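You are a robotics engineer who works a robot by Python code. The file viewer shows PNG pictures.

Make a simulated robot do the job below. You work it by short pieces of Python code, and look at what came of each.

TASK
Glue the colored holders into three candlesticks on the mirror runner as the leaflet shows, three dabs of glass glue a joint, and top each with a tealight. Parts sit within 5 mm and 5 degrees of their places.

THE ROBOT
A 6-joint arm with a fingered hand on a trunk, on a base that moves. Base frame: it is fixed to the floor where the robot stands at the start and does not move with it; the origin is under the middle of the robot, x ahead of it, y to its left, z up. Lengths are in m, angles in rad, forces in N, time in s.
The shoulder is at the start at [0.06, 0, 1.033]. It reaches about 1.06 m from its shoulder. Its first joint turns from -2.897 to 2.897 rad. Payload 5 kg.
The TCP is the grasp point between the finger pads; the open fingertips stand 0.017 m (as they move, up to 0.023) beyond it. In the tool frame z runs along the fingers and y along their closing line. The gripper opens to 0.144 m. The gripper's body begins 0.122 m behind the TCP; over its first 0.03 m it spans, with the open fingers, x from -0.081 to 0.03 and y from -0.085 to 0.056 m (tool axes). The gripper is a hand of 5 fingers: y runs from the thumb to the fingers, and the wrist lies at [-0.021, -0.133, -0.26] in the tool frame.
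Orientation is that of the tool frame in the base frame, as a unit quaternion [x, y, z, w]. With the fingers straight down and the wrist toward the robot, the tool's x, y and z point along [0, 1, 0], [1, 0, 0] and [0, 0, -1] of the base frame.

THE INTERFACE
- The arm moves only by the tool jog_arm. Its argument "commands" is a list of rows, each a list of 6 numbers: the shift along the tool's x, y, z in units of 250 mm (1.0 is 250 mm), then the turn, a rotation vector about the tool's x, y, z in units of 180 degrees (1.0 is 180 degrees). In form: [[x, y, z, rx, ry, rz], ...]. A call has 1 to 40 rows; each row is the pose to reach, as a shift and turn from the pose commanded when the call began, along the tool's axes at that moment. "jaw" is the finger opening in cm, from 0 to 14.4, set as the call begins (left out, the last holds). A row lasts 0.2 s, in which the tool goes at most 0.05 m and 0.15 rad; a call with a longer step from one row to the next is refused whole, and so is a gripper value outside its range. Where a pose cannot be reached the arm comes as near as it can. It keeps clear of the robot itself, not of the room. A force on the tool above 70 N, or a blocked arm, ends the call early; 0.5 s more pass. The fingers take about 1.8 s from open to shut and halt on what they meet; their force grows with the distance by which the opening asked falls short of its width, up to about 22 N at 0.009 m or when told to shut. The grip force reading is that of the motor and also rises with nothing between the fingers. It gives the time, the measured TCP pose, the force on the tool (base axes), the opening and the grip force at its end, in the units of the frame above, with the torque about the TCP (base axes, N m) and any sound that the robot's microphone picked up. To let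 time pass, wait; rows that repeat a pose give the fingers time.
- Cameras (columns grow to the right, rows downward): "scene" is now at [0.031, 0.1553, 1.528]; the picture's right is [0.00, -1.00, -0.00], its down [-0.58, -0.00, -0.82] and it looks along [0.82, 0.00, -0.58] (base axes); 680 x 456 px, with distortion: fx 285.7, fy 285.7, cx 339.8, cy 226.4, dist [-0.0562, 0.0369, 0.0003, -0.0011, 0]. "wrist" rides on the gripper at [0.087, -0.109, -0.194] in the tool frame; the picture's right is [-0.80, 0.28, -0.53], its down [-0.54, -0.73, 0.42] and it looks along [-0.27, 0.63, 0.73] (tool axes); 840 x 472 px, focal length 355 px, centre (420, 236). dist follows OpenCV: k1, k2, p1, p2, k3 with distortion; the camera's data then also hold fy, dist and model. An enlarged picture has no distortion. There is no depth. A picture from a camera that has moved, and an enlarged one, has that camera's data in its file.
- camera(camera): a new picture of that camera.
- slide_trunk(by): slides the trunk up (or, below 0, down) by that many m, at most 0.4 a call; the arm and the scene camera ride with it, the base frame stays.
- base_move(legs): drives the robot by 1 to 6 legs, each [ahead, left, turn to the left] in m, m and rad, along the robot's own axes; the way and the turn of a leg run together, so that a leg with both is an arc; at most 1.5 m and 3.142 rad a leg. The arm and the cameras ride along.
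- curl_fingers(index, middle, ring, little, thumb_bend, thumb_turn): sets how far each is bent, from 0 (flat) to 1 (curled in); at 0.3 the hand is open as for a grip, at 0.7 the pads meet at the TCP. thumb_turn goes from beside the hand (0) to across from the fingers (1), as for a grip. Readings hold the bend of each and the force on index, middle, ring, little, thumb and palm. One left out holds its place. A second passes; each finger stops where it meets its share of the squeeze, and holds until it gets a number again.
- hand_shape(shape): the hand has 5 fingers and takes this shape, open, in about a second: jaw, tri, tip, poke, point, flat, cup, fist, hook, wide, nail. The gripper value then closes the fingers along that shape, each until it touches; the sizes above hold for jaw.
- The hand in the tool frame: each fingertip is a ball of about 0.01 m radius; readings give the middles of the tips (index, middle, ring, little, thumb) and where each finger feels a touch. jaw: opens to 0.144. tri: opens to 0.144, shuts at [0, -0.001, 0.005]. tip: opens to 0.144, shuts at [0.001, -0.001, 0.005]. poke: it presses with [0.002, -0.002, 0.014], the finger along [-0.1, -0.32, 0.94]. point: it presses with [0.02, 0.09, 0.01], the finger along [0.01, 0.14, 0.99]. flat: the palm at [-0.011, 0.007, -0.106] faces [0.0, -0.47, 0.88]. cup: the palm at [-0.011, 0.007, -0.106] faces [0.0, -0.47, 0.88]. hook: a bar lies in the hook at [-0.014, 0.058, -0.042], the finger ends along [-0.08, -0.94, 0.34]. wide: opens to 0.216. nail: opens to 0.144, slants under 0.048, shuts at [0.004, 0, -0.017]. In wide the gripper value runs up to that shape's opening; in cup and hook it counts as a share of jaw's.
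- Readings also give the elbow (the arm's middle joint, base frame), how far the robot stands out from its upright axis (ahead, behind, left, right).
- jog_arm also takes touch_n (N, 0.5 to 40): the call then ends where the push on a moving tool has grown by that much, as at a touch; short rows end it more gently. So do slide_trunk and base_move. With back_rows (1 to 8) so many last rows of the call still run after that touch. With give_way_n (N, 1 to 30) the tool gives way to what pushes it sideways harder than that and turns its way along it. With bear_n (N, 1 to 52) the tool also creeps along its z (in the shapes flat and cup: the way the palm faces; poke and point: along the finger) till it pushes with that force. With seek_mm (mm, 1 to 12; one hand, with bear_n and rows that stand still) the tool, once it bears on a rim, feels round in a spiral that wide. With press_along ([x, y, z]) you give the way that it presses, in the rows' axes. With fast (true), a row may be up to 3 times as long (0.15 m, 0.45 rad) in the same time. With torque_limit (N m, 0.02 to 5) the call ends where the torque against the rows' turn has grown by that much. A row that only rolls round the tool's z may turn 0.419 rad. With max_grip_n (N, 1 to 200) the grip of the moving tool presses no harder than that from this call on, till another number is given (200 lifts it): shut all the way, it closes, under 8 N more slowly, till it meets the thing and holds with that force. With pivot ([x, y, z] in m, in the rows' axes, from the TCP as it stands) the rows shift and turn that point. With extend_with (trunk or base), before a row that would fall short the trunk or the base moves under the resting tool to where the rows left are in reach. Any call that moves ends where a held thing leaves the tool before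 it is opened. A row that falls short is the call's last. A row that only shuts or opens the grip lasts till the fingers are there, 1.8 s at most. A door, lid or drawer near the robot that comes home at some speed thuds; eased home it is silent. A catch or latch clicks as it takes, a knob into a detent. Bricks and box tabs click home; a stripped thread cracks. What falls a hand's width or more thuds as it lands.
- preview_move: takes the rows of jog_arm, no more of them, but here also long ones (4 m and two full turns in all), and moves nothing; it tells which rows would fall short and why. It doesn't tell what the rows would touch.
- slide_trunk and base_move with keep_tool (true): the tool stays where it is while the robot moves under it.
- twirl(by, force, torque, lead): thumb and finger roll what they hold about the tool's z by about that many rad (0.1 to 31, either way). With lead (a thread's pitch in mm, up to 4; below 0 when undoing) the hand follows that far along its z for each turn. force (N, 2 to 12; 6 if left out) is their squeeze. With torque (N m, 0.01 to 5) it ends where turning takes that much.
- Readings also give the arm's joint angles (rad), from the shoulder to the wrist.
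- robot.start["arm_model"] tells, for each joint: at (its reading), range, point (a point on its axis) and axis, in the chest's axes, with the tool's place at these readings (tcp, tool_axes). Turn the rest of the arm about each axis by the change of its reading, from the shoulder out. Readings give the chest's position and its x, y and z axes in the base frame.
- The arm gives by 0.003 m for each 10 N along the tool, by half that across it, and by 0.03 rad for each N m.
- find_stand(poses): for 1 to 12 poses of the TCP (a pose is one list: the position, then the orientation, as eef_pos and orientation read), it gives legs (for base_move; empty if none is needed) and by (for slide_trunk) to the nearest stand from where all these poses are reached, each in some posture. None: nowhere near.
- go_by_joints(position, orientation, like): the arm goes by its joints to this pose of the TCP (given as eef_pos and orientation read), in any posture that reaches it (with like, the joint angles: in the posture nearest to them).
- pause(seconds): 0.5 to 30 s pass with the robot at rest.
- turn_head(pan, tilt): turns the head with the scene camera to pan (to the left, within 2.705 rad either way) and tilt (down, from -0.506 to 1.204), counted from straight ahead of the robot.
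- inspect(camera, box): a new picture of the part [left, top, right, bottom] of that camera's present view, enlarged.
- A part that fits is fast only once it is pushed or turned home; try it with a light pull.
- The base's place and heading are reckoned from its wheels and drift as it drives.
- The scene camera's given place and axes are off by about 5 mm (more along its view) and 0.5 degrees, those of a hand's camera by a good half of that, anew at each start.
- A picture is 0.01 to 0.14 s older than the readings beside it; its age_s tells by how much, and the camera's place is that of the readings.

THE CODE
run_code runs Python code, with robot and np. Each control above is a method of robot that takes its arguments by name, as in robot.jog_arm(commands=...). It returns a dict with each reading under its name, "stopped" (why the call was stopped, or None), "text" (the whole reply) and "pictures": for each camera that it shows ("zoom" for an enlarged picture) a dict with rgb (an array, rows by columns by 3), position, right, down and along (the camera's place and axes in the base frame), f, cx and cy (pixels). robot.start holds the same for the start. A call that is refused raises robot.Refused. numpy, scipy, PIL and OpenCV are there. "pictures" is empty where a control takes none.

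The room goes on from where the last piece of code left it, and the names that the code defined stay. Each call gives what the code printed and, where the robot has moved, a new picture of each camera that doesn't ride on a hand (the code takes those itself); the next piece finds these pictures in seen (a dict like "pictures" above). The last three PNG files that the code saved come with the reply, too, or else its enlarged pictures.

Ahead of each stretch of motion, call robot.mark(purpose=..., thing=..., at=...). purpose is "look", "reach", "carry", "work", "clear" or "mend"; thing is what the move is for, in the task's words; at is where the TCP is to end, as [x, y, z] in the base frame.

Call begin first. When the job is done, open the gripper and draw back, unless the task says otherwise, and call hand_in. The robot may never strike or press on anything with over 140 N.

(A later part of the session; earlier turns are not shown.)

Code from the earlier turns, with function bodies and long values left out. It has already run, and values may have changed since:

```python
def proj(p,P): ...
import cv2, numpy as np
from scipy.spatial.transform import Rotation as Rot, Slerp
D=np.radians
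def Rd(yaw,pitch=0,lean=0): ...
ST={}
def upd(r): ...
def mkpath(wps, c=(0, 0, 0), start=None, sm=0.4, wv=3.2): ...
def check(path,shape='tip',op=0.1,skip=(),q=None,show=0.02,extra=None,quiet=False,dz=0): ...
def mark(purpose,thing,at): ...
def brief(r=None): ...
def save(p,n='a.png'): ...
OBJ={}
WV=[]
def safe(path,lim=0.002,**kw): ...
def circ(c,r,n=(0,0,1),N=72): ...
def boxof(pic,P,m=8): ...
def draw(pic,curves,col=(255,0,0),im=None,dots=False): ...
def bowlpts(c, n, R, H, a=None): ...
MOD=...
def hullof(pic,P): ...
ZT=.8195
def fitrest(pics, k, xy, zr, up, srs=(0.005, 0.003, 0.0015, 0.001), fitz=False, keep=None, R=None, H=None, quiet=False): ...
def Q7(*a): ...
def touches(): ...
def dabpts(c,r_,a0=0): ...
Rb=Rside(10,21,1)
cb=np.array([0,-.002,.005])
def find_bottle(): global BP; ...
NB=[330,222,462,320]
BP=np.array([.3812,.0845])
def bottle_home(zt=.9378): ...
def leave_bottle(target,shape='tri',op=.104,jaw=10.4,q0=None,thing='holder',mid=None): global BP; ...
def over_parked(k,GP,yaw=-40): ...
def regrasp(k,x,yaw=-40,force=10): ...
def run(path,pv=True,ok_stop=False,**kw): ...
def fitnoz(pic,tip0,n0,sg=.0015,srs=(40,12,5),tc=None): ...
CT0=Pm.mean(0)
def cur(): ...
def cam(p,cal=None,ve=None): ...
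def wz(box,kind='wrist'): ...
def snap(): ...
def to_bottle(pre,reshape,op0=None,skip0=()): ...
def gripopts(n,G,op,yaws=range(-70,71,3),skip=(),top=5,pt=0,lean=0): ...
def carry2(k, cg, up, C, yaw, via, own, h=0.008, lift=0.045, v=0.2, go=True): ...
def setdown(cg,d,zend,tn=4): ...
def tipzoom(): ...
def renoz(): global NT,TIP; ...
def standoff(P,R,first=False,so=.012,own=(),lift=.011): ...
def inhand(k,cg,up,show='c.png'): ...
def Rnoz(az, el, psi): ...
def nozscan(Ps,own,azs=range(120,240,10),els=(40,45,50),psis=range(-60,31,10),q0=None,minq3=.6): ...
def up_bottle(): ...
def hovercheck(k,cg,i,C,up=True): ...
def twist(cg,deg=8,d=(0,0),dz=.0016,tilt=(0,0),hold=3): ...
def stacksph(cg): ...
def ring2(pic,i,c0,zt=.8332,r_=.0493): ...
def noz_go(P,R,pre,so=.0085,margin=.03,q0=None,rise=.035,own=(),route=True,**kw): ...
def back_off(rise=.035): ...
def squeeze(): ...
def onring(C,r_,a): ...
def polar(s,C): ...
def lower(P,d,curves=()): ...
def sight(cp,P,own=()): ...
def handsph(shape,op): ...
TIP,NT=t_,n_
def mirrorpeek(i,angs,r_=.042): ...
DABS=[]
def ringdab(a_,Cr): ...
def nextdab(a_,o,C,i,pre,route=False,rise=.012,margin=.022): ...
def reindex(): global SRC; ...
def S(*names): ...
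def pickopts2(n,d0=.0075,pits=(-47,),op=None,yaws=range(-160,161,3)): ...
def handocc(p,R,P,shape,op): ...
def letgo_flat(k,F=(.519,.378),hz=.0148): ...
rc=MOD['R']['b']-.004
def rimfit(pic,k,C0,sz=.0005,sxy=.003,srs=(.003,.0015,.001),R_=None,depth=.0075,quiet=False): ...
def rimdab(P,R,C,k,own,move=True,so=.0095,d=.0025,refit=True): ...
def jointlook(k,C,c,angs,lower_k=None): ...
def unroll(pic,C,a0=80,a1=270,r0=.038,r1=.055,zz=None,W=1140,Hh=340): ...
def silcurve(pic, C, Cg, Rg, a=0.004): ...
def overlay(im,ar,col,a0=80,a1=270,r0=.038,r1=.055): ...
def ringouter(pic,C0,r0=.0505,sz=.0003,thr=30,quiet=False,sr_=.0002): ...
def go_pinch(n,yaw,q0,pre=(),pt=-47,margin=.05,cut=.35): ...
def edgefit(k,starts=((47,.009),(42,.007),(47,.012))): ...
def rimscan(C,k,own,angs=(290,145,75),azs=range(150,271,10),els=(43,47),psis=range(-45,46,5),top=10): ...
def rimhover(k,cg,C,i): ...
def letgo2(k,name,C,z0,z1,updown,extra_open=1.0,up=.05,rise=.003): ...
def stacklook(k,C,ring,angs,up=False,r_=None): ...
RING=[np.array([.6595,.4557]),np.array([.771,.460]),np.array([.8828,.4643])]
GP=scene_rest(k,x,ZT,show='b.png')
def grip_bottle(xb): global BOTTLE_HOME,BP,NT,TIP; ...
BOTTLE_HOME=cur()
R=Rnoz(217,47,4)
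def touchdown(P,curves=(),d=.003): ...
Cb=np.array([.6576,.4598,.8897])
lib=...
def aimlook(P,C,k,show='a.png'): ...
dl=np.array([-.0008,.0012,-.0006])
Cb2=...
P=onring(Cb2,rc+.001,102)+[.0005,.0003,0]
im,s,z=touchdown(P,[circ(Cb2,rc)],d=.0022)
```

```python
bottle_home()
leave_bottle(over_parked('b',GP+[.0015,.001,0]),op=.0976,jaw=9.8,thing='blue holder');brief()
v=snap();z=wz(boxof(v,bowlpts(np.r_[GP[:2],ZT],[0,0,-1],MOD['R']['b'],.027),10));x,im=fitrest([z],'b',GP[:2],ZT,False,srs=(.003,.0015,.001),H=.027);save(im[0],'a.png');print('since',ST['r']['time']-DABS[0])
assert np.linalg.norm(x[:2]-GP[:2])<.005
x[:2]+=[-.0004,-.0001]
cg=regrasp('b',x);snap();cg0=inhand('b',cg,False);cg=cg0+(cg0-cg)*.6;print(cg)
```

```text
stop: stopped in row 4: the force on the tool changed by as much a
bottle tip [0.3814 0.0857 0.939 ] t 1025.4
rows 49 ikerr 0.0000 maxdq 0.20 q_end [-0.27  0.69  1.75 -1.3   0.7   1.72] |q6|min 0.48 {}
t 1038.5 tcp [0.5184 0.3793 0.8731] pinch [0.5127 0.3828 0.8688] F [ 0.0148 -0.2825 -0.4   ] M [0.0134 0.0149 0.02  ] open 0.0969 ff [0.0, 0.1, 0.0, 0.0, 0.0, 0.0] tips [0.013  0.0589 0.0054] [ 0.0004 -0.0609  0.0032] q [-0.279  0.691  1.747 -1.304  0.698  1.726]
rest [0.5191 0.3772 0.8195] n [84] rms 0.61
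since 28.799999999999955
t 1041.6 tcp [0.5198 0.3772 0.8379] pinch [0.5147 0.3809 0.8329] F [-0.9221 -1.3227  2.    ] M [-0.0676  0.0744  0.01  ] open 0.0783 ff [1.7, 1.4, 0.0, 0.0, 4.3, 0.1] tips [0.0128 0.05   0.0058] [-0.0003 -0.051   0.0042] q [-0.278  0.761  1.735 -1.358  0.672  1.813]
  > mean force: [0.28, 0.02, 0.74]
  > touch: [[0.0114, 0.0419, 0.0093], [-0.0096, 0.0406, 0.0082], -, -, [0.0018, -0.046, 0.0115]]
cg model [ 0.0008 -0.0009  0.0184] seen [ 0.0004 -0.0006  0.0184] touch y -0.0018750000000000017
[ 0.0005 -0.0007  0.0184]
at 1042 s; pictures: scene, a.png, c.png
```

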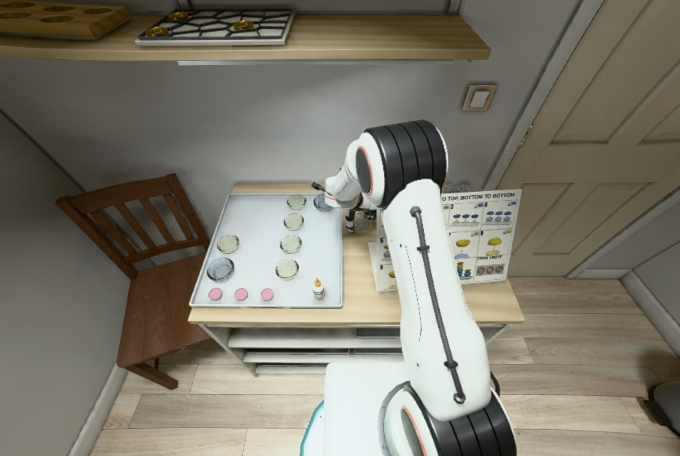

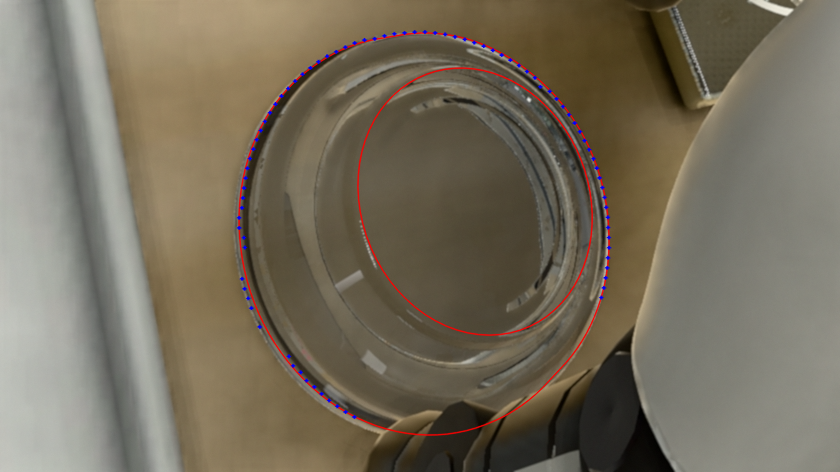

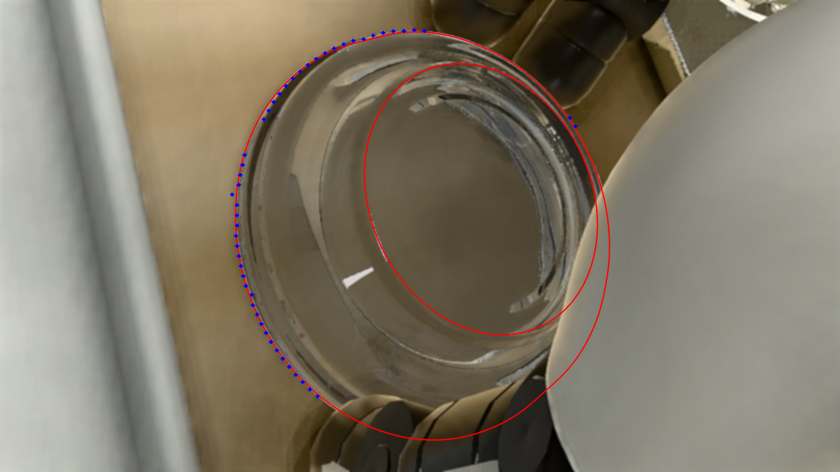

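```python
upd(robot.jog_arm(commands=[[0]*6]*2,jaw=0,max_grip_n=10));brief();assert ST['r']['finger forces'][4]>7
snap();cg0=inhand('b',cg,False);cg=cg0+(cg0-cg)*.6;print(cg)
Cb=np.array([.6577,.459,.8893]);OBJ['s0b'][:2]=Cb[:2]
carry2('b',cg,False,Cb,-40,[(.58,.405,.912)],'s0b',h=.009);brief()
c,xh,xl=rimhover('b',cg,Cb,0)
xr,E=ringouter(WV[-1],np.r_[RING[0],.833])
```

```text
t 1042.6 tcp [0.5195 0.3769 0.838 ] pinch [0.515  0.381  0.8336] F [ 0.0222 -0.4237 -0.2   ] M [ 0.0119  0.0431 -0.01  ] open 0.0758 ff [4.2, 4.2, 0.0, 0.0, 9.0, 0.1] tips [0.0124 0.0491 0.0051] [-0.0002 -0.0488  0.0036] q [-0.278  0.761  1.735 -1.356  0.672  1.813]
  > mean force: [-0.17, -0.52, 0.85]
  > touch: [[0.0122, 0.0418, 0.0076], [-0.0087, 0.0408, 0.0081], -, -, [0.0012, -0.042, 0.0078]]
cg model [ 0.0005 -0.0007  0.0184] seen [ 0.0006 -0.0002  0.0184] touch y 0.00015000000000000083
[ 0.0006 -0.0003  0.0184]
rows 5 ikerr 0.0000 maxdq 0.17 q_end [-0.04  0.7   1.54 -1.04  0.66  1.24] |q6|min 0.66 {'leaflet': (0.0265, 'side3', 0), 's0b': (0.0204, 'held', 2)}
rows 3 ikerr 0.0000 maxdq 0.03 q_end [-0.02  0.74  1.51 -1.05  0.63  1.26] |q6|min 0.63 {}
t 1046.0 tcp [0.6591 0.457  0.9171] pinch [0.6545 0.4611 0.9127] F [-0.03   -0.7804 -1.8   ] M [-0.0208 -0.0082  0.02  ] open 0.0758 ff [3.6, 3.9, 0.0, 0.0, 7.7, 0.0] tips [0.0124 0.0491 0.0051] [-0.0002 -0.0488  0.0036] q [-0.019  0.738  1.52  -1.058  0.627  1.269]
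  > touch: [[0.0133, 0.0406, 0.0083], [-0.0094, 0.0405, 0.0079], -, -, [0.0001, -0.0408, 0.0071]]
held by model [0.6588 0.457  0.899 ] since 36.3
rest [0.6575 0.4578 0.899 ] n [7] rms 0.30
rest [0.6569 0.4582 0.8893] n [13] rms 0.60
held-lower mm: seen [ 0.6 -0.5] model [ 1.1 -2. ]
ring outer [0.6599 0.4557 0.833  0.0506] n 50 rms 0.13
at 1046 s; pictures: scene, a.png, b.png, c.png
```

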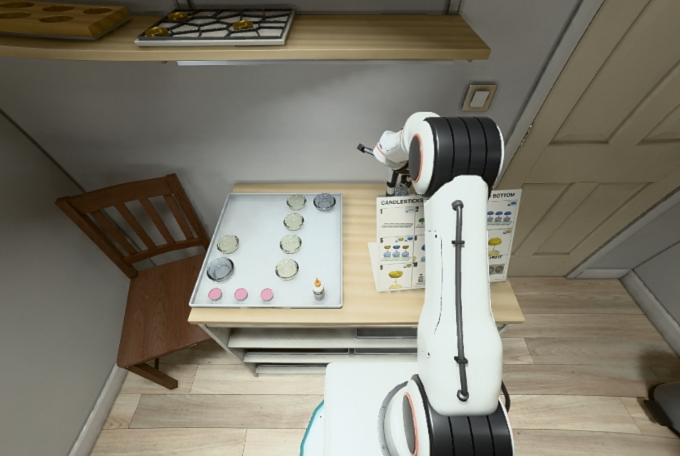

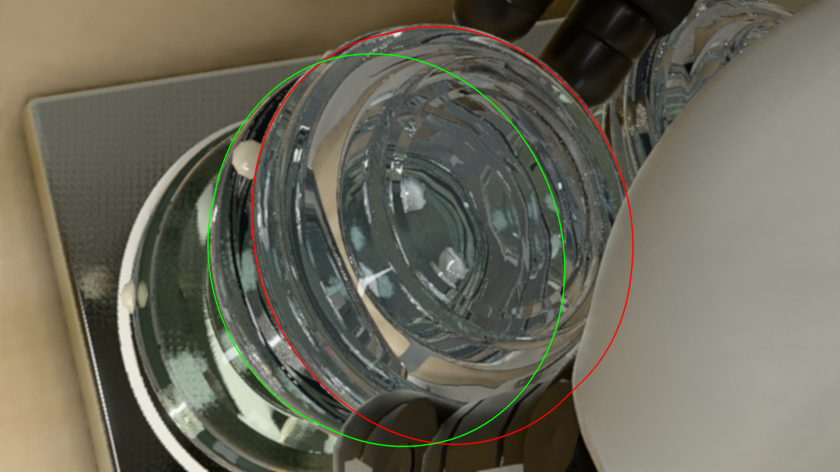

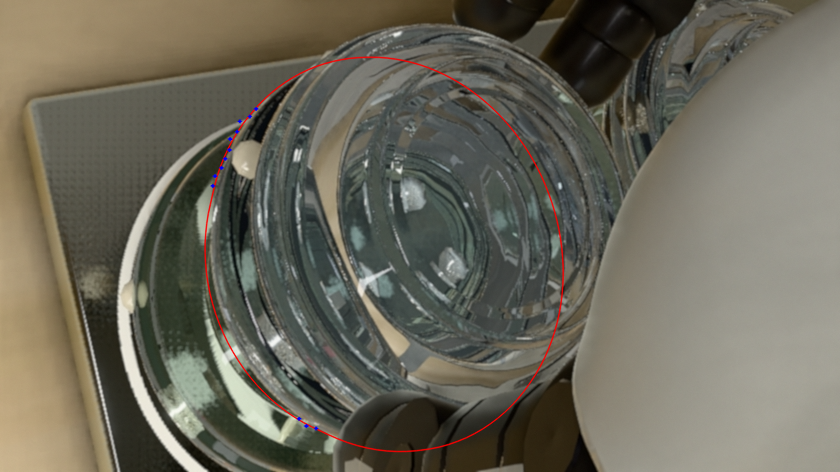

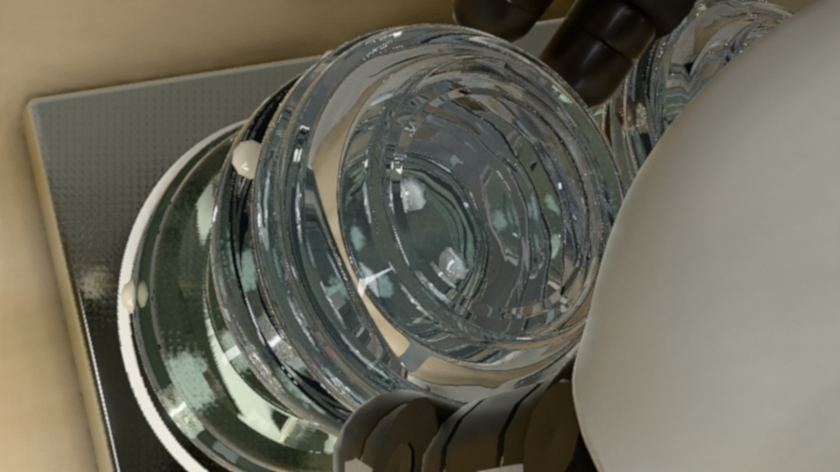

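```python
c,v=setdown(cg,[-.0011,.001],.8888,tn=5)
z=jointlook('b',np.array([.6581,.4586,.8893]),c,(148,305,98))
```

```text
stop: stopped in row 6: the force on the tool changed by as much a
t 1047.9 tcp [0.6571 0.4589 0.906 ] pinch [0.6526 0.4629 0.9016] F [-0.6835  0.8848  0.3   ] M [ 0.0096 -0.0491 -0.03  ] open 0.0753 ff [3.9, 3.9, 0.1, 0.0, 8.5, 0.0] tips [0.0124 0.0491 0.0051] [-0.0002 -0.0488  0.0036] q [-0.021  0.763  1.51  -1.073  0.62   1.292]
  > touch: [[0.0132, 0.0416, 0.0078], [-0.0089, 0.0401, 0.0078], -, -, [0.0, -0.0408, 0.0066]]
  > stopped in row 6: the force on the tool changed by as much as was asked; the commanded pose now lies on the row's line, as far along as the tool got
held by model [0.6559 0.4594 0.888 ] since first dab 38.2
at 1048 s; pictures: scene, a.png, b.png
```

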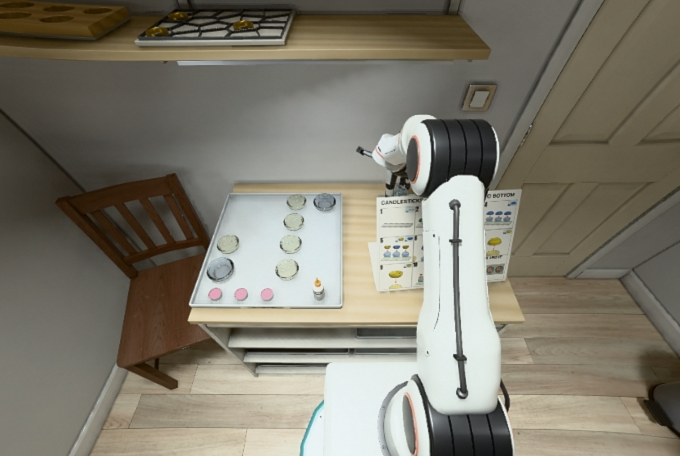

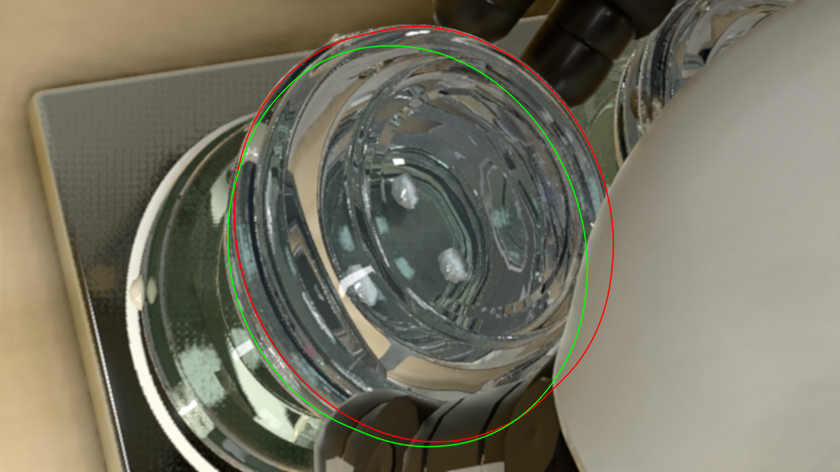

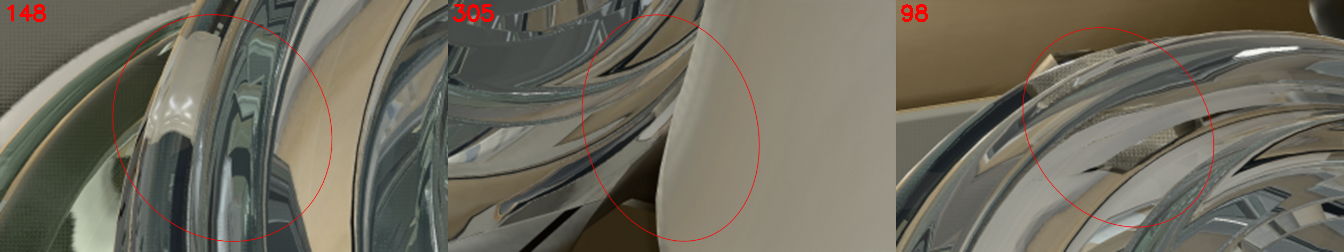

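```python
mark('work','blue holder',cur()[0])
twist(cg,-8,(.0016,-.0004),dz=.0026,tilt=(0,-.15),hold=6)
snap();p,R=cur();c=p+R@cg;print('held by model',c,'since',ST['r']['time']-DABS[0])
z=jointlook('b',np.array([.6581,.4586,.8893]),c,(148,305,98))
```

```text
t 1049.9 tcp [0.6582 0.457  0.9054] pinch [0.6547 0.4615 0.9006] F [-0.468   0.8252  4.4   ] M [ 0.0438 -0.026   0.14  ] open 0.0747 ff [4.9, 4.1, 0.0, 0.0, 8.8, 0.1] tips [0.0114 0.0496 0.0061] [-0.0002 -0.0488  0.0036] q [-0.045  0.785  1.471 -1.112  0.744  1.384]
  > mean force: [-0.35, 0.54, 4.59]
  > touch: [[0.0124, 0.0412, 0.0083], [-0.0092, 0.04, 0.0079], -, -, [0.0016, -0.0398, 0.0064]]
held by model [0.6575 0.4582 0.8872] since 40.200000000000045
at 1050 s; pictures: scene, a.png, b.png
```

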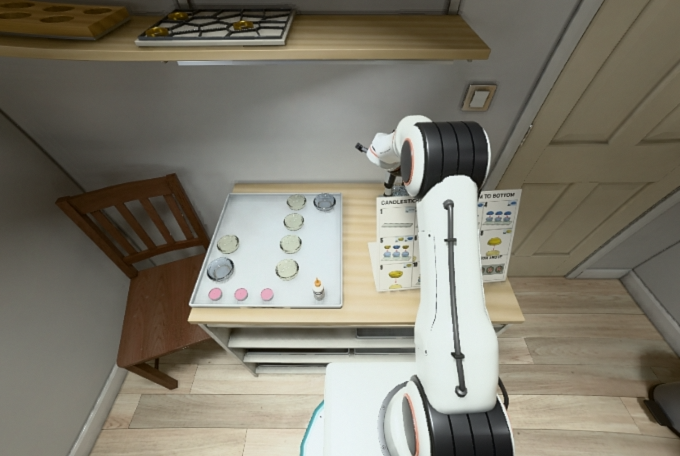

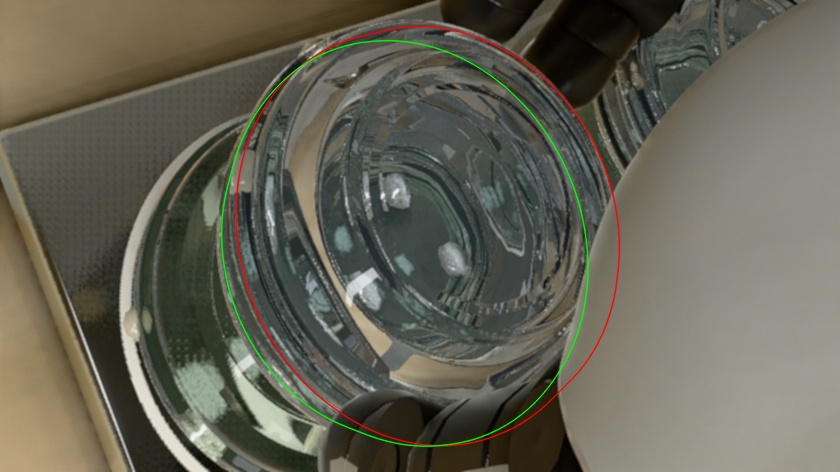

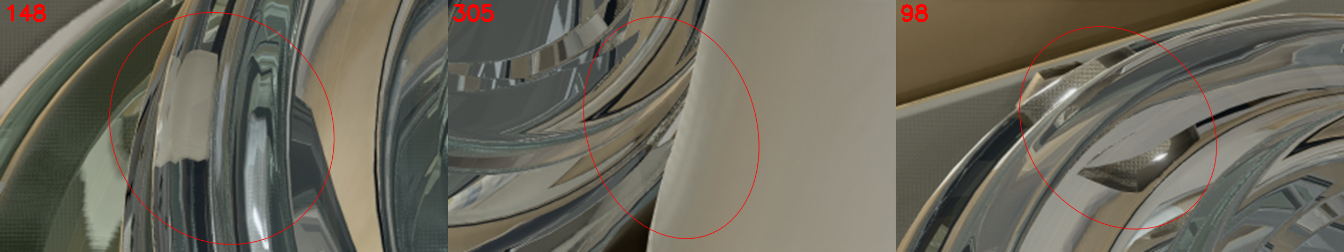

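```python
lib='''
def twist2(cg,deg,d=(0,0),dz=.002,tilt=(0,0),grip=14,hold=5,fs=(.3,.65,1)):
    p,R=cur();c0=p+R@cg;rows=[]
    for i,f in enumerate(list(fs)+[1]*hold):
        g=min(1,f*2);R2=Rot.from_rotvec(np.r_[D(tilt[0]),D(tilt[1]),0]*g).as_matrix()@Rot.from_euler('z',D(deg*f)).as_matrix()@R;rows.append((c0+np.array([d[0]*f,d[1]*f,-dz*g])-R2@cg,R2))
    run(rows,pv=False,ok_stop=True,jaw=0,max_grip_n=grip,torque_limit=1.0);brief()
    snap();p,R=cur();c=p+R@cg;print('held by model',c,'since %.1f'%(ST['r']['time']-DABS[0]));return c
'''
open('/workdir/lib71.py','w').write(lib);exec(lib)
c=twist2(cg,12,(.0004,-.0004),dz=.0026,tilt=(0,-.2))
z=jointlook('b',np.array([.6581,.4586,.8893]),c,(148,305,98))
```

```text
t 1051.6 tcp [0.6593 0.4586 0.9049] pinch [0.6549 0.4628 0.8998] F [-1.4718 -0.2894  9.7   ] M [ 0.0446 -0.0402 -0.14  ] open 0.074 ff [7.6, 7.1, 0.0, 0.1, 14.5, 0.0] tips [0.0114 0.0496 0.0061] [ 0.0007 -0.0481  0.0041] q [-0.009  0.752  1.532 -1.077  0.555  1.274]
  > mean force: [-0.42, 0.3, 10.25]
  > touch: [[0.0115, 0.0411, 0.0084], [-0.0103, 0.0402, 0.0076], -, -, [0.0007, -0.04, 0.0065]]
held by model [0.6587 0.4595 0.8869] since 41.9
at 1052 s; pictures: scene, a.png, b.png
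```

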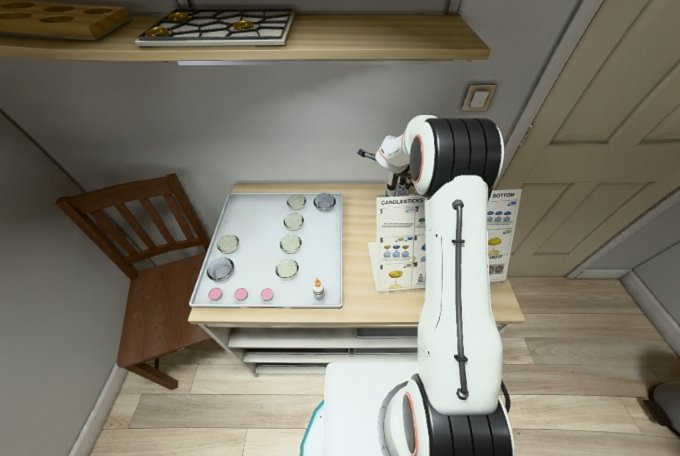

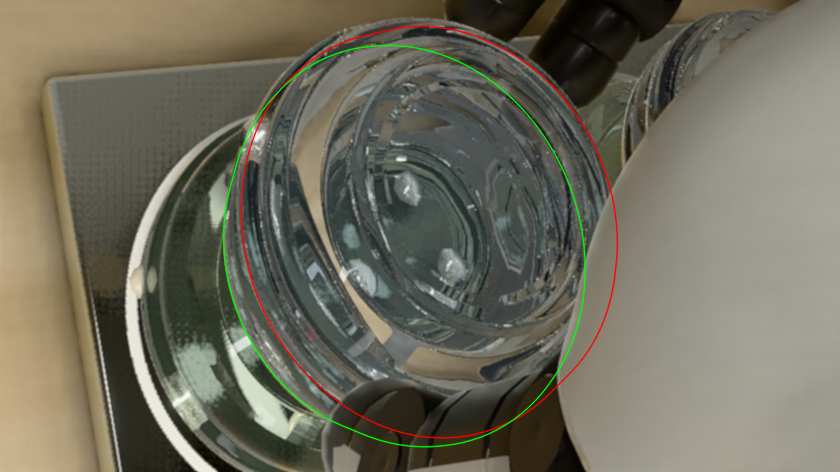

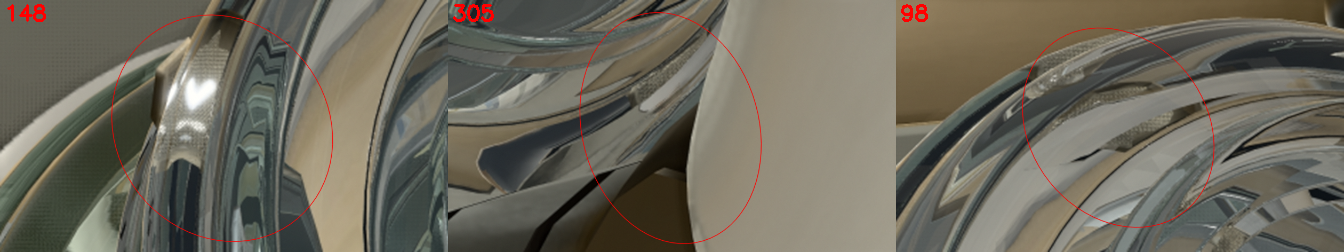

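```python
v=WV[-1];z2=wz(boxof(v,np.r_[circ(np.r_[RING[0],.833],.056),circ(c,.046)],6));xr,E=ringouter(v,np.r_[RING[0],.833])
for x0 in ((.658,.4612),(.6575,.4605)):
    xh,im=fitrest([z2],'b',x0,.8893,False,srs=(.0015,.001,.0007),H=.027);print('holder-ring mm',((xh-xr[:3])*1000).round(1))
save(draw(z2,[circ(xr[:3],.0505)],col=(255,255,0),im=im[0]),'a.png')
save(draw(z2,[hullof(z2,bowlpts(np.array([.6581,.4586,.8893]),[0,0,1],MOD['R']['b'],.027))],col=(0,255,0)),'b.png')
```

```text
ring outer [0.6598 0.4558 0.833  0.0505] n 52 rms 0.08
rest [0.6567 0.4608 0.8893] n [52] rms 0.42
holder-ring mm [-3.1  5.  56.3]
rest [0.6566 0.4607 0.8893] n [52] rms 0.46
holder-ring mm [-3.1  5.  56.3]
at 1052 s; pictures: a.png, b.png
```

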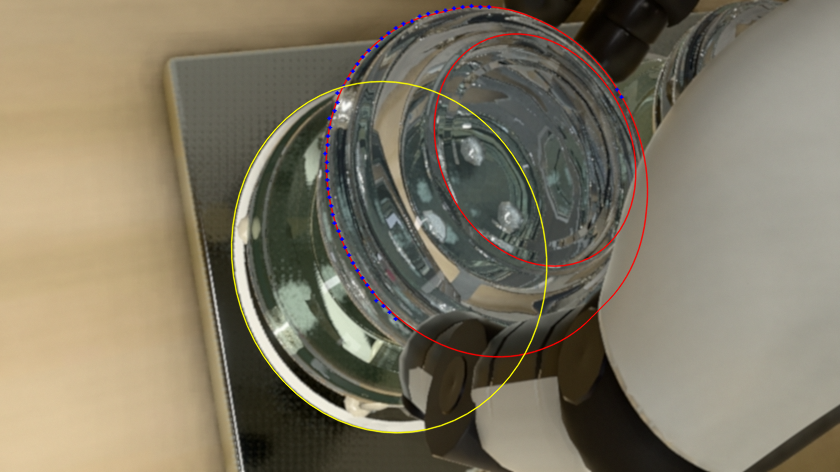

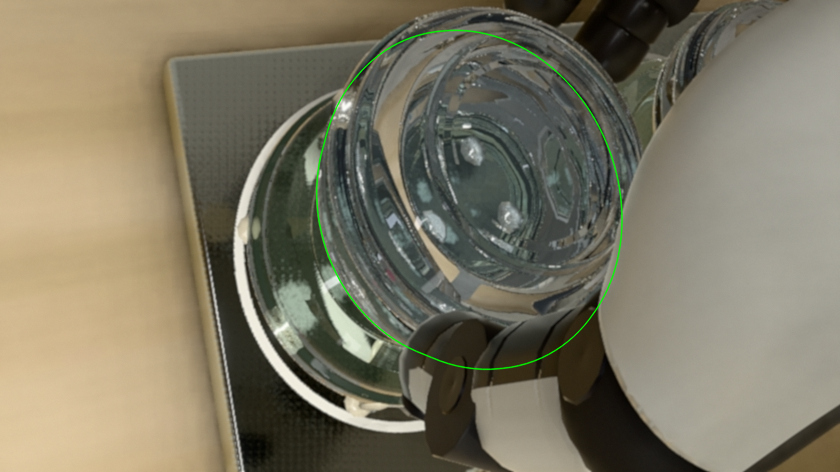

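```python
lib='''
def wiggle(cg,d,angs=(-4.5,-9,-4,1),dz=0,hold=5,grip=14):
    p,R=cur();c0=p+R@cg;rows=[];n=len(angs)
    for i,a in enumerate(list(angs)+[angs[-1]]*hold):
        f=min(1,(i+1)/(n-1));R2=Rot.from_euler('z',D(a)).as_matrix()@R;rows.append((c0+np.array([d[0]*f,d[1]*f,-dz*f])-R2@cg,R2))
    run(rows,pv=False,ok_stop=True,jaw=0,max_grip_n=grip);brief()
    snap();p,R=cur();c=p+R@cg;print('held by model',c,'since %.1f'%(ST['r']['time']-DABS[0]));return c
def heldring(k,c,zr,i,up=False,show='c.png'):
    v=WV[-1];z2=wz(boxof(v,np.r_[circ(np.r_[RING[i],.833],.056),circ(c,.046)],6));xr,E=ringouter(v,np.r_[RING[i],.833],quiet=True)
    xh,im=fitrest([z2],k,c[:2],zr,up,srs=(.003,.0015,.001,.0007),H=.027);print('holder-ring mm',((xh-xr[:3])*1000).round(1),'ring',xr[:2]);save(im[0],show);return xh,xr
'''
open('/workdir/lib72.py','w').write(lib);exec(lib)
c=wiggle(cg,(.002,-.003))
z=jointlook('b',np.array([.6581,.4586,.8893]),c,(148,305,98))
xh,xr=heldring('b',c+[-.002,.0012,0],.8893,0)
```

```text
t 1053.5 tcp [0.6611 0.4568 0.905 ] pinch [0.6567 0.4609 0.8999] F [-1.0624  1.3606  8.8   ] M [ 0.0201  0.0223 -0.19  ] open 0.0739 ff [7.7, 6.5, 0.0, 0.0, 13.3, 0.1] tips [0.0114 0.0496 0.0061] [ 0.0007 -0.0481  0.0041] q [ 0.     0.744  1.552 -1.08   0.531  1.271]
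  > mean force: [0.53, 0.81, 9.01]
  > touch: [[0.0115, 0.0421, 0.0081], [-0.01, 0.0403, 0.0086], -, -, [0.0008, -0.0403, 0.0074]]
held by model [0.6598 0.4574 0.8866] since 43.8
rest [0.6569 0.4591 0.8893] n [51] rms 0.57
holder-ring mm [-1.6  2.7 56.3] ring [0.6585 0.4564]
at 1054 s; pictures: scene, a.png, b.png, c.png
```

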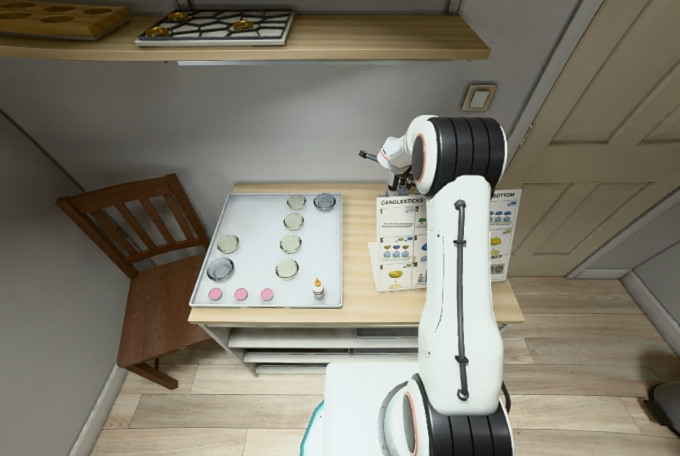

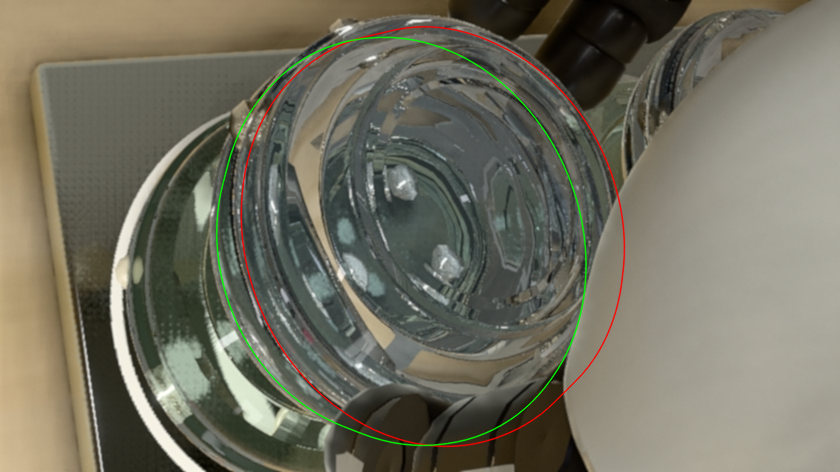

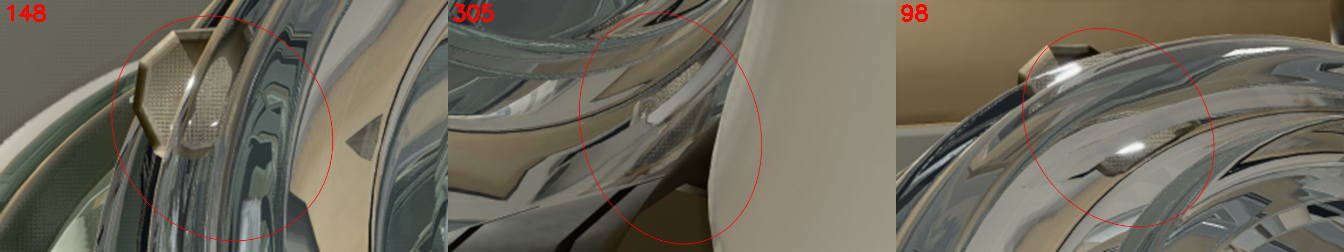

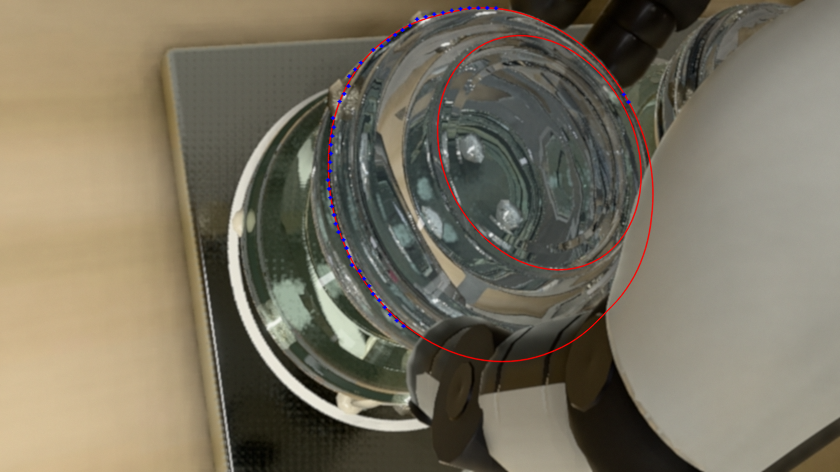

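```python
lib='''
def ease(cg,wait=6):
    r=upd(robot.pause(seconds=wait));F=np.array(r.get('mean force') or r['wrist_force']);Mz=r['torque'][2];p,R=cur();c0=p+R@cg;rows=[]
    a=float(np.clip(Mz*8,-3.5,3.5));up=float(np.clip((F[2]-2)*.0004,0,.004));print('ease: turn %.1f up %.4f'%(a,up))
    for f in (.5,1,1,1,1):
        R2=Rot.from_euler('z',D(a*f)).as_matrix()@R;rows.append((c0+[0,0,up*f]-R2@cg,R2))
    run(rows,pv=False,jaw=0,max_grip_n=4);brief()
'''
open('/workdir/lib73.py','w').write(lib);exec(lib)
ease(cg)
pre=letgo2('b','s0c',[.658,.4585],.889,.917,-1,up=.055)
run(mkpath(pre),pv=False);brief()
xh,xr=stacklook('b',[.658,.4585,.8893],RING[0],(148,305,98))
```

```text
ease: turn -2.8 up 0.0027
t 1061.0 tcp [0.661  0.457  0.9053] pinch [0.6568 0.4606 0.9004] F [0.9817 1.5383 3.7   ] M [ 0.029  -0.0126  0.01  ] open 0.0755 ff [2.8, 2.5, 0.1, 0.1, 3.4, 0.1] tips [0.0123 0.0494 0.0062] [-0.0013 -0.0492  0.0035] q [-0.01   0.749  1.539 -1.094  0.572  1.302]
  > mean force: [1.41, 1.45, 3.93]
  > touch: [[0.0123, 0.0416, 0.0077], [-0.0096, 0.0397, 0.0085], -, -, [-0.0006, -0.0395, 0.0079]]
open 0.096 [0.1, 0.0, 0.1, 0.1, 0.1, 0.1]
t 1063.8 tcp [0.659  0.4572 0.959 ] pinch [0.6535 0.4599 0.9544] F [ 0.2898 -0.1265 -0.7   ] M [-0.0141 -0.0007  0.03  ] open 0.0962 ff [0.0, 0.0, 0.0, 0.0, 0.1, 0.0] tips [0.012  0.0576 0.0057] [-0.0001 -0.0603  0.0035] q [-0.012  0.665  1.527 -0.983  0.648  1.133]
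ring outer [0.6573 0.4566 0.8331 0.0507] n 56 rms 0.14
rest [0.6561 0.4594 0.8894] n [95] rms 0.70
holder-ring mm [-1.2  2.7 56.3]
at 1064 s; pictures: scene, a.png, b.png
```

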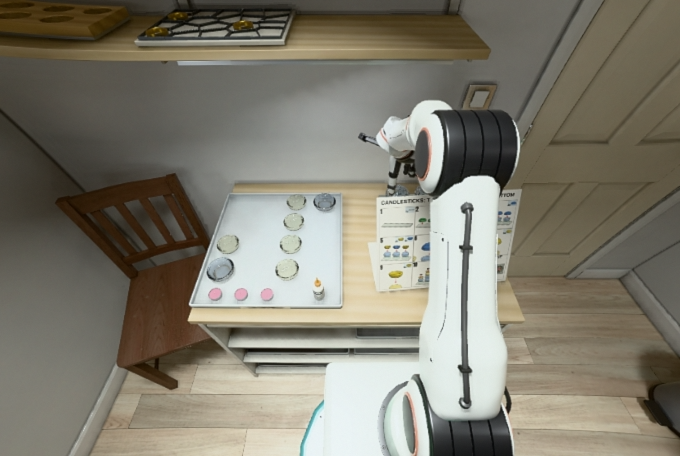

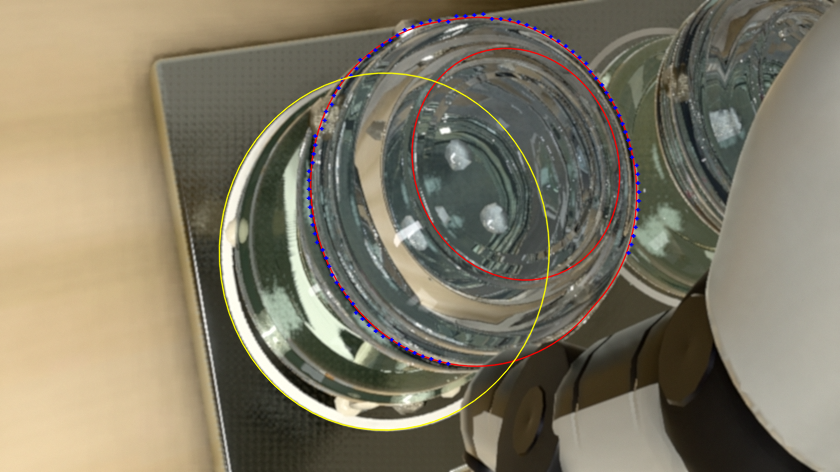

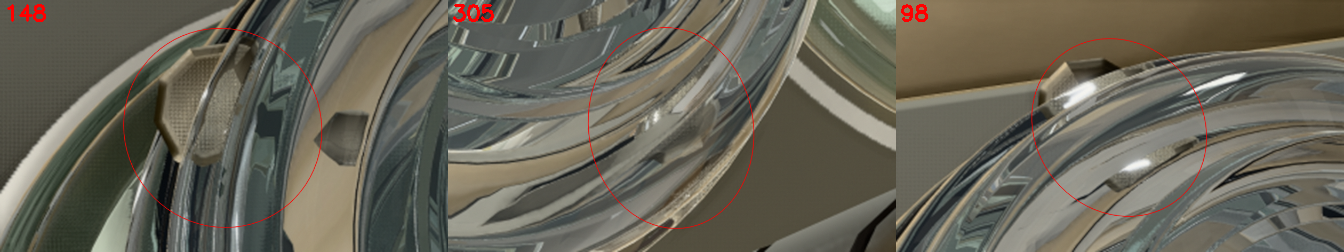

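```python
OBJ['s0c'][:2]=[.658,.4585]
for n in ('y1','y2','y3','y4','y5'):
    G=np.array([*MOD['pos'][n],MOD['zr']+MOD['dz']['y']-.0065]);print(n,'up',gripopts(n,G,.0858,top=4))
G=np.array([*MOD['pos']['b2'],MOD['zr']+MOD['dz']['b']-.0075])
for yaw in (44,47,50,53,56,59):
    R=Rd(yaw,-47);print(yaw,end=' ');check([(G-R@np.array([0,0,.005]),R)],'tip',.0976,skip=('b2',),q=Q7(-.4,.89,1.67,-2.7,.52,1.6),show=.015)
```

```text
y1 up [(0.0098, 68, 'b2', 'ttip', 0.96, -1.59), (0.0078, 65, 'trayrim', 'mtip', 0.9, -1.54), (0.0056, 62, 'trayrim', 'mtip', 0.84, -1.49), (0.0036, 59, 'trayrim', 'mtip', 0.78, -1.43)]
y2 up [(0.0116, -46, 'trayrim', 'itip', 1.17, 1.62), (0.0116, -49, 'trayrim', 'itip', 1.22, 1.62), (0.0116, -52, 'trayrim', 'itip', 1.28, 1.62), (0.0116, -55, 'trayrim', 'itip', 1.33, 1.63)]
y3 up [(0.0116, -37, 'trayrim', 'itip', 1.48, 1.45), (0.0116, -40, 'trayrim', 'itip', 1.55, 1.44), (0.0116, -43, 'trayrim', 'itip', 1.63, 1.43), (0.0116, -46, 'trayrim', 'itip', 1.72, 1.4)]
y4 up [(0.0116, -46, 'trayrim', 'itip', 1.1, 1.85), (0.0116, -49, 'trayrim', 'itip', 1.14, 1.85), (0.0116, -52, 'trayrim', 'itip', 1.19, 1.86), (0.0116, -55, 'trayrim', 'itip', 1.23, 1.86)]
y5 up [(0.0116, -46, 'trayrim', 'itip', 1.08, 2.04), (0.0116, -49, 'trayrim', 'itip', 1.11, 2.04), (0.0116, -52, 'trayrim', 'itip', 1.15, 2.05), (0.0116, -55, 'trayrim', 'itip', 1.19, 2.05)]
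44 rows 1 ikerr 0.0000 maxdq 0.30 q_end [-0.45  0.92  1.61 -2.4   0.58  1.37] |q6|min 0.58 {'trayrim': (-0.0014, 'itip', 0), 'y1': (0.0126, 'iDIP', 0)}
47 rows 1 ikerr 0.0000 maxdq 0.18 q_end [-0.44  0.9   1.64 -2.52  0.56  1.45] |q6|min 0.56 {'trayrim': (0.0005, 'itip', 0), 'y1': (0.01, 'iDIP', 0)}
50 rows 1 ikerr 0.0000 maxdq 0.06 q_end [-0.42  0.89  1.66 -2.64  0.54  1.54] |q6|min 0.54 {'trayrim': (0.0025, 'itip', 0), 'y1': (0.0075, 'iDIP', 0)}
53 rows 1 ikerr 0.0000 maxdq 0.08 q_end [-0.4   0.88  1.68 -2.78  0.52  1.63] |q6|min 0.52 {'trayrim': (0.0047, 'itip', 0), 'y1': (0.0052, 'iDIP', 0)}
56 rows 1 ikerr 0.0177 maxdq 0.16 q_end [-0.38  0.88  1.69 -2.86  0.51  1.73] |q6|min 0.51 {'trayrim': (0.0035, 'ttip', 0), 'y1': (0.0032, 'iDIP', 0)}
59 rows 1 ikerr 0.0622 maxdq 0.22 q_end [-0.36  0.87  1.71 -2.86  0.51  1.82] |q6|min 0.51 {'trayrim': (0.0021, 'ttip', 0), 'y1': (0.0014, 'iDIP', 0)}
at 1064 s; pictures: none, as the robot has not moved
```

```python
p0,R0=cur();to_bottle([(p0+[-.012,-.004,.008],R0,.12)],False);brief()
xb,im=find_bottle();save(im,'a.png')
```

```text
rows 26 ikerr 0.0000 maxdq 0.25 q_end [-1.13  0.9   1.57 -1.28  2.41 -0.02] |q6|min 0.65 {}
rows 27 ikerr 0.0000 maxdq 0.12 q_end [-1.39  0.86  2.09 -1.37  1.68 -2.45] |q6|min 1.68 {}
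t 1075.9 tcp [0.3729 0.0254 0.9043] pinch [0.3738 0.032  0.9083] F [-0.0148  0.2825 -1.4   ] M [-0.023   0.0342 -0.03  ] open 0.0651 ff [0.1, 0.0, 0.0, 0.0, 0.0, 0.0] tips [0.0122 0.0434 0.0055] [ 0.     -0.0439  0.0041] q [-1.388  0.862  2.094 -1.37   1.676 -2.45 ]
bottle [0.3809 0.086  0.9382] shift mm [-0.5  0.3] 80
at 1076 s; pictures: scene, a.png
```

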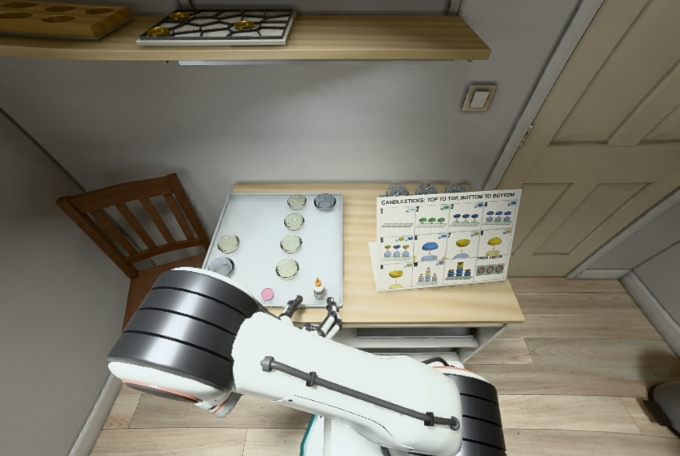

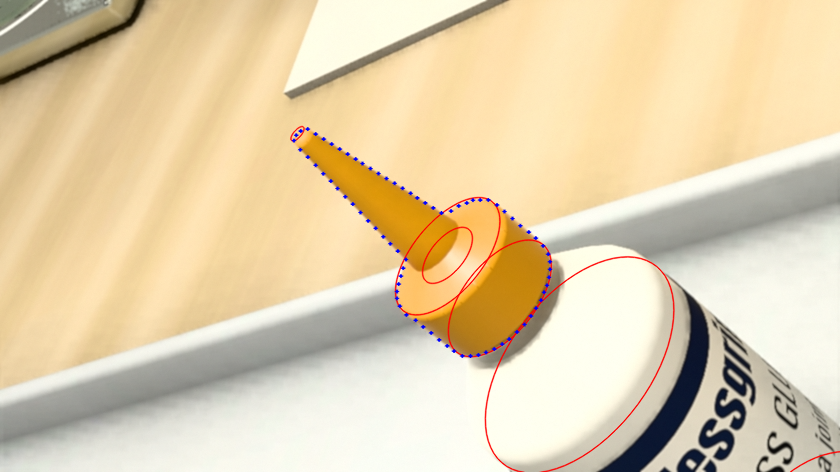

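```python
lib='''
def grip_bottle(xb):
    global TIP,NT,BOTTLE_HOME,BP
    Gb=np.r_[xb[:2],xb[2]-.0705]
    pa=mkpath([(Gb-Rb[:,2]*.02+[0,0,.002],Rb,.08),(Gb,Rb,.05)],cb,sm=.3);safe(pa,shape='tri',op=.066,skip=('glue',),quiet=True)
    run(pa,pv=False);snap();p,R=cur();e=Gb-(p+R@cb);print('off in tool mm',(R.T@e*1000).round(1))
    if np.linalg.norm((R.T@e)[1:])>.0016: run([(p+R@(R.T@e*[0,1,1]),R)]*2,pv=False,jaw=4.8)
    r=upd(robot.jog_arm(commands=[[0]*6]*3,jaw=0,max_grip_n=4))
    for _ in range(2):
        if ST['r']['finger forces'][4]<3.3: upd(robot.pause(seconds=.5))
    brief();assert ST['r']['finger forces'][4]>3.2
    p,R=cur();BOTTLE_HOME=(p,R);t0=R.T@(xb-p);n0=R.T@np.array([0,0,1.]);tc=touches();t0[1]=(np.mean([t[1] for t in tc[:-1]])+tc[-1][1])/2
    TIP,NT,im=fitnoz(wz(NB),t0,n0,sg=.001);OBJ.pop('glue',None);return im
def footscan(C,own,r_=.015,a0=90,azs=range(170,271,10),els=(43,47),psis=range(-30,46,5),top=8):
    Ps=dabpts(C,r_,a0);res=[]
    for x in nozscan(Ps,own,azs=azs,els=els,psis=psis):
        R=Rnoz(*x[1:4]);s=min(sight(P-R@TIP+R@CT0,P+[0,0,.003],own) for P in Ps);res.append((x,round(float(s),3)))
    for r_ in [r_ for r_ in res if r_[1]>.002][:top]: print('  ',r_)
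    return res
'''
open('/workdir/lib74.py','w').write(lib);exec(lib)
im=grip_bottle(xb);save(im,'a.png')
Cf=np.array([.881,.466,.9163]);res=footscan(Cf,('s2c',),top=12)
```

```text
off in tool mm [ 0.2 -0.7 -1.5]
t 1080.5 tcp [0.3814 0.0795 0.8695] pinch [0.3803 0.0867 0.8734] F [-0.4089 -0.3046 -0.1   ] M [ 0.0082 -0.0208 -0.01  ] open 0.0278 ff [2.2, 1.9, 0.0, 0.0, 4.2, 0.0] tips [0.0121 0.0227 0.0063] [ 0.0002 -0.0274  0.0039] q [-1.253  0.958  2.028 -1.478  1.627 -2.426]
  > mean force: [-0.04, -0.08, 0.1]
  > touch: [[0.0111, 0.0136, 0.0044], [-0.0127, 0.014, 0.0067], -, -, [0.0001, -0.0178, 0.005]]
nozzle tip [ 0.0656 -0.0018 -0.0217] e 22.3 side -0.5 n 63 rms 0.40 world [0.3799 0.0835 0.9386]
   ((0.0271, 180, 47, -25, 14, 203, [0.1, 1.0, 1.2, -1.9, 1.0, 0.4]), 0.025)
   ((0.0265, 170, 47, -20, 15, 188, [0.1, 1.2, 0.8, -1.7, 1.3, 0.0]), 0.022)
   ((0.0261, 180, 47, -20, 15, 198, [0.1, 1.1, 1.1, -1.8, 1.1, 0.2]), 0.025)
   ((0.0261, 170, 43, -30, 16, 198, [0.1, 1.1, 1.1, -1.8, 1.1, 0.4]), 0.026)
   ((0.026, 190, 47, -20, 15, 208, [0.1, 1.0, 1.3, -2.0, 0.9, 0.4]), 0.03)
   ((0.0258, 180, 43, -30, 16, 208, [0.1, 1.0, 1.3, -2.0, 0.9, 0.6]), 0.031)
   ((0.0252, 180, 47, -15, 16, 194, [0.1, 1.2, 0.9, -1.7, 1.2, 0.1]), 0.025)
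   ((0.0251, 200, 47, -15, 16, 214, [0.1, 1.0, 1.3, -2.0, 0.8, 0.4]), 0.033)
   ((0.0251, 170, 43, -25, 18, 193, [0.1, 1.1, 1.0, -1.7, 1.2, 0.3]), 0.026)
   ((0.025, 190, 47, -15, 16, 204, [0.1, 1.1, 1.1, -1.8, 1.0, 0.2]), 0.029)
   ((0.0247, 180, 43, -25, 18, 203, [0.1, 1.0, 1.2, -1.8, 0.9, 0.4]), 0.031)
   ((0.0242, 200, 47, -10, 17, 209, [0.1, 1.0, 1.2, -1.9, 0.9, 0.2]), 0.033)
at 1081 s; pictures: scene, a.png
```

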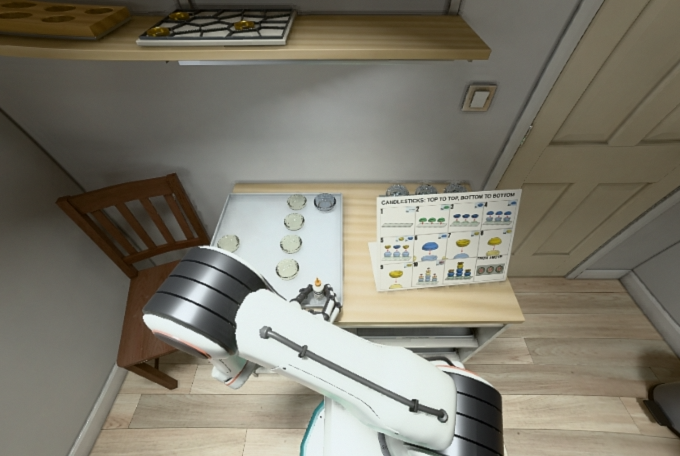

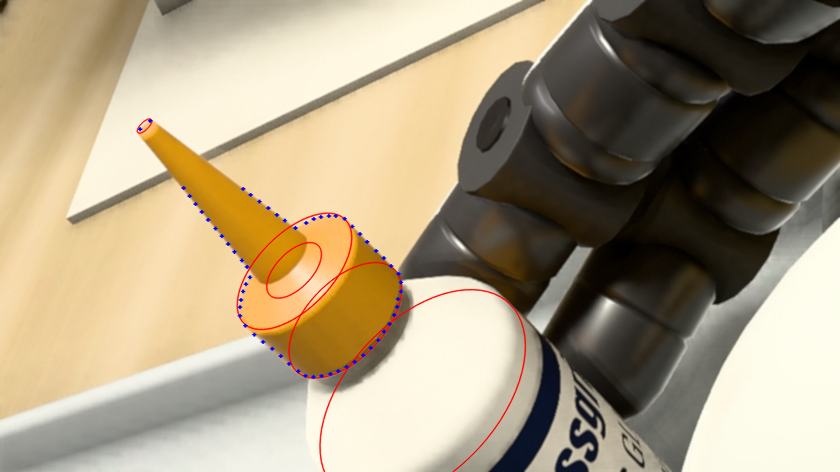

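```python
R=Rnoz(200,46,-10);Ps=[onring(Cf,.015,a) for a in (290,170,50)]
mark('carry','glass glue bottle',Ps[0]-R@(TIP+NT*.01))
noz_go(Ps[0],R,pre=up_bottle(),margin=.04,rise=.045,own=('s2c',),so=.0105);brief()
v=snap();renoz();xr,E=ringouter(v,np.r_[RING[2],.833],sz=.003)
z=wz(boxof(v,np.r_[circ(xr[:3],.053),circ(Cf,.03),circ(Cf-[0,0,.027],.045)],4));ZS2=z
ax=xr[:3]
def model2(z,parts,col=(255,0,0),im=None):
    return draw(z,[hullof(z,bowlpts(np.array(c_),[0,0,s_],MOD['R'][k_],H_)) for k_,c_,s_,H_ in parts],col=col,im=im)
parts=[('g',ax+[-.0033,.0015,0],-1,.0293),('b',np.r_[ax[:2]+[-.0037,.0026],ax[2]+.0563],1,.027),('b',np.r_[ax[:2]+[-.003,.0026],ax[2]+.0563],-1,.027)]
save(draw(z,[circ(ax,.0505)],im=model2(z,parts),col=(255,255,0)),'a.png');save(z['rgb'],'b.png')
```

```text
rows 33 ikerr 0.0000 maxdq 0.17 q_end [ 0.15  0.95  1.32 -1.91  0.85  0.3 ] |q6|min 0.84 {}
t 1088.3 tcp [0.9342 0.4718 0.9767] pinch [0.9372 0.4673 0.9699] F [-0.5054  0.186   0.1   ] M [-0.029   0.0126 -0.03  ] open 0.0287 ff [2.2, 1.5, 0.0, 0.0, 3.7, 0.1] tips [0.0121 0.0227 0.0063] [ 0.0009 -0.0273  0.0042] q [ 0.152  0.937  1.333 -1.909  0.85   0.304]
  > touch: [[0.0123, 0.0139, 0.0036], [-0.012, 0.0136, 0.0066], -, -, [-0.0002, -0.0181, 0.0043]]
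nozzle tip [ 0.065  -0.0015 -0.0226] e 22.7 side -0.1 n 80 rms 0.33 world [0.8928 0.4536 0.9251]
ring outer [0.882  0.4634 0.8332 0.0505] n 56 rms 0.64
at 1088 s; pictures: scene, a.png, b.png
```

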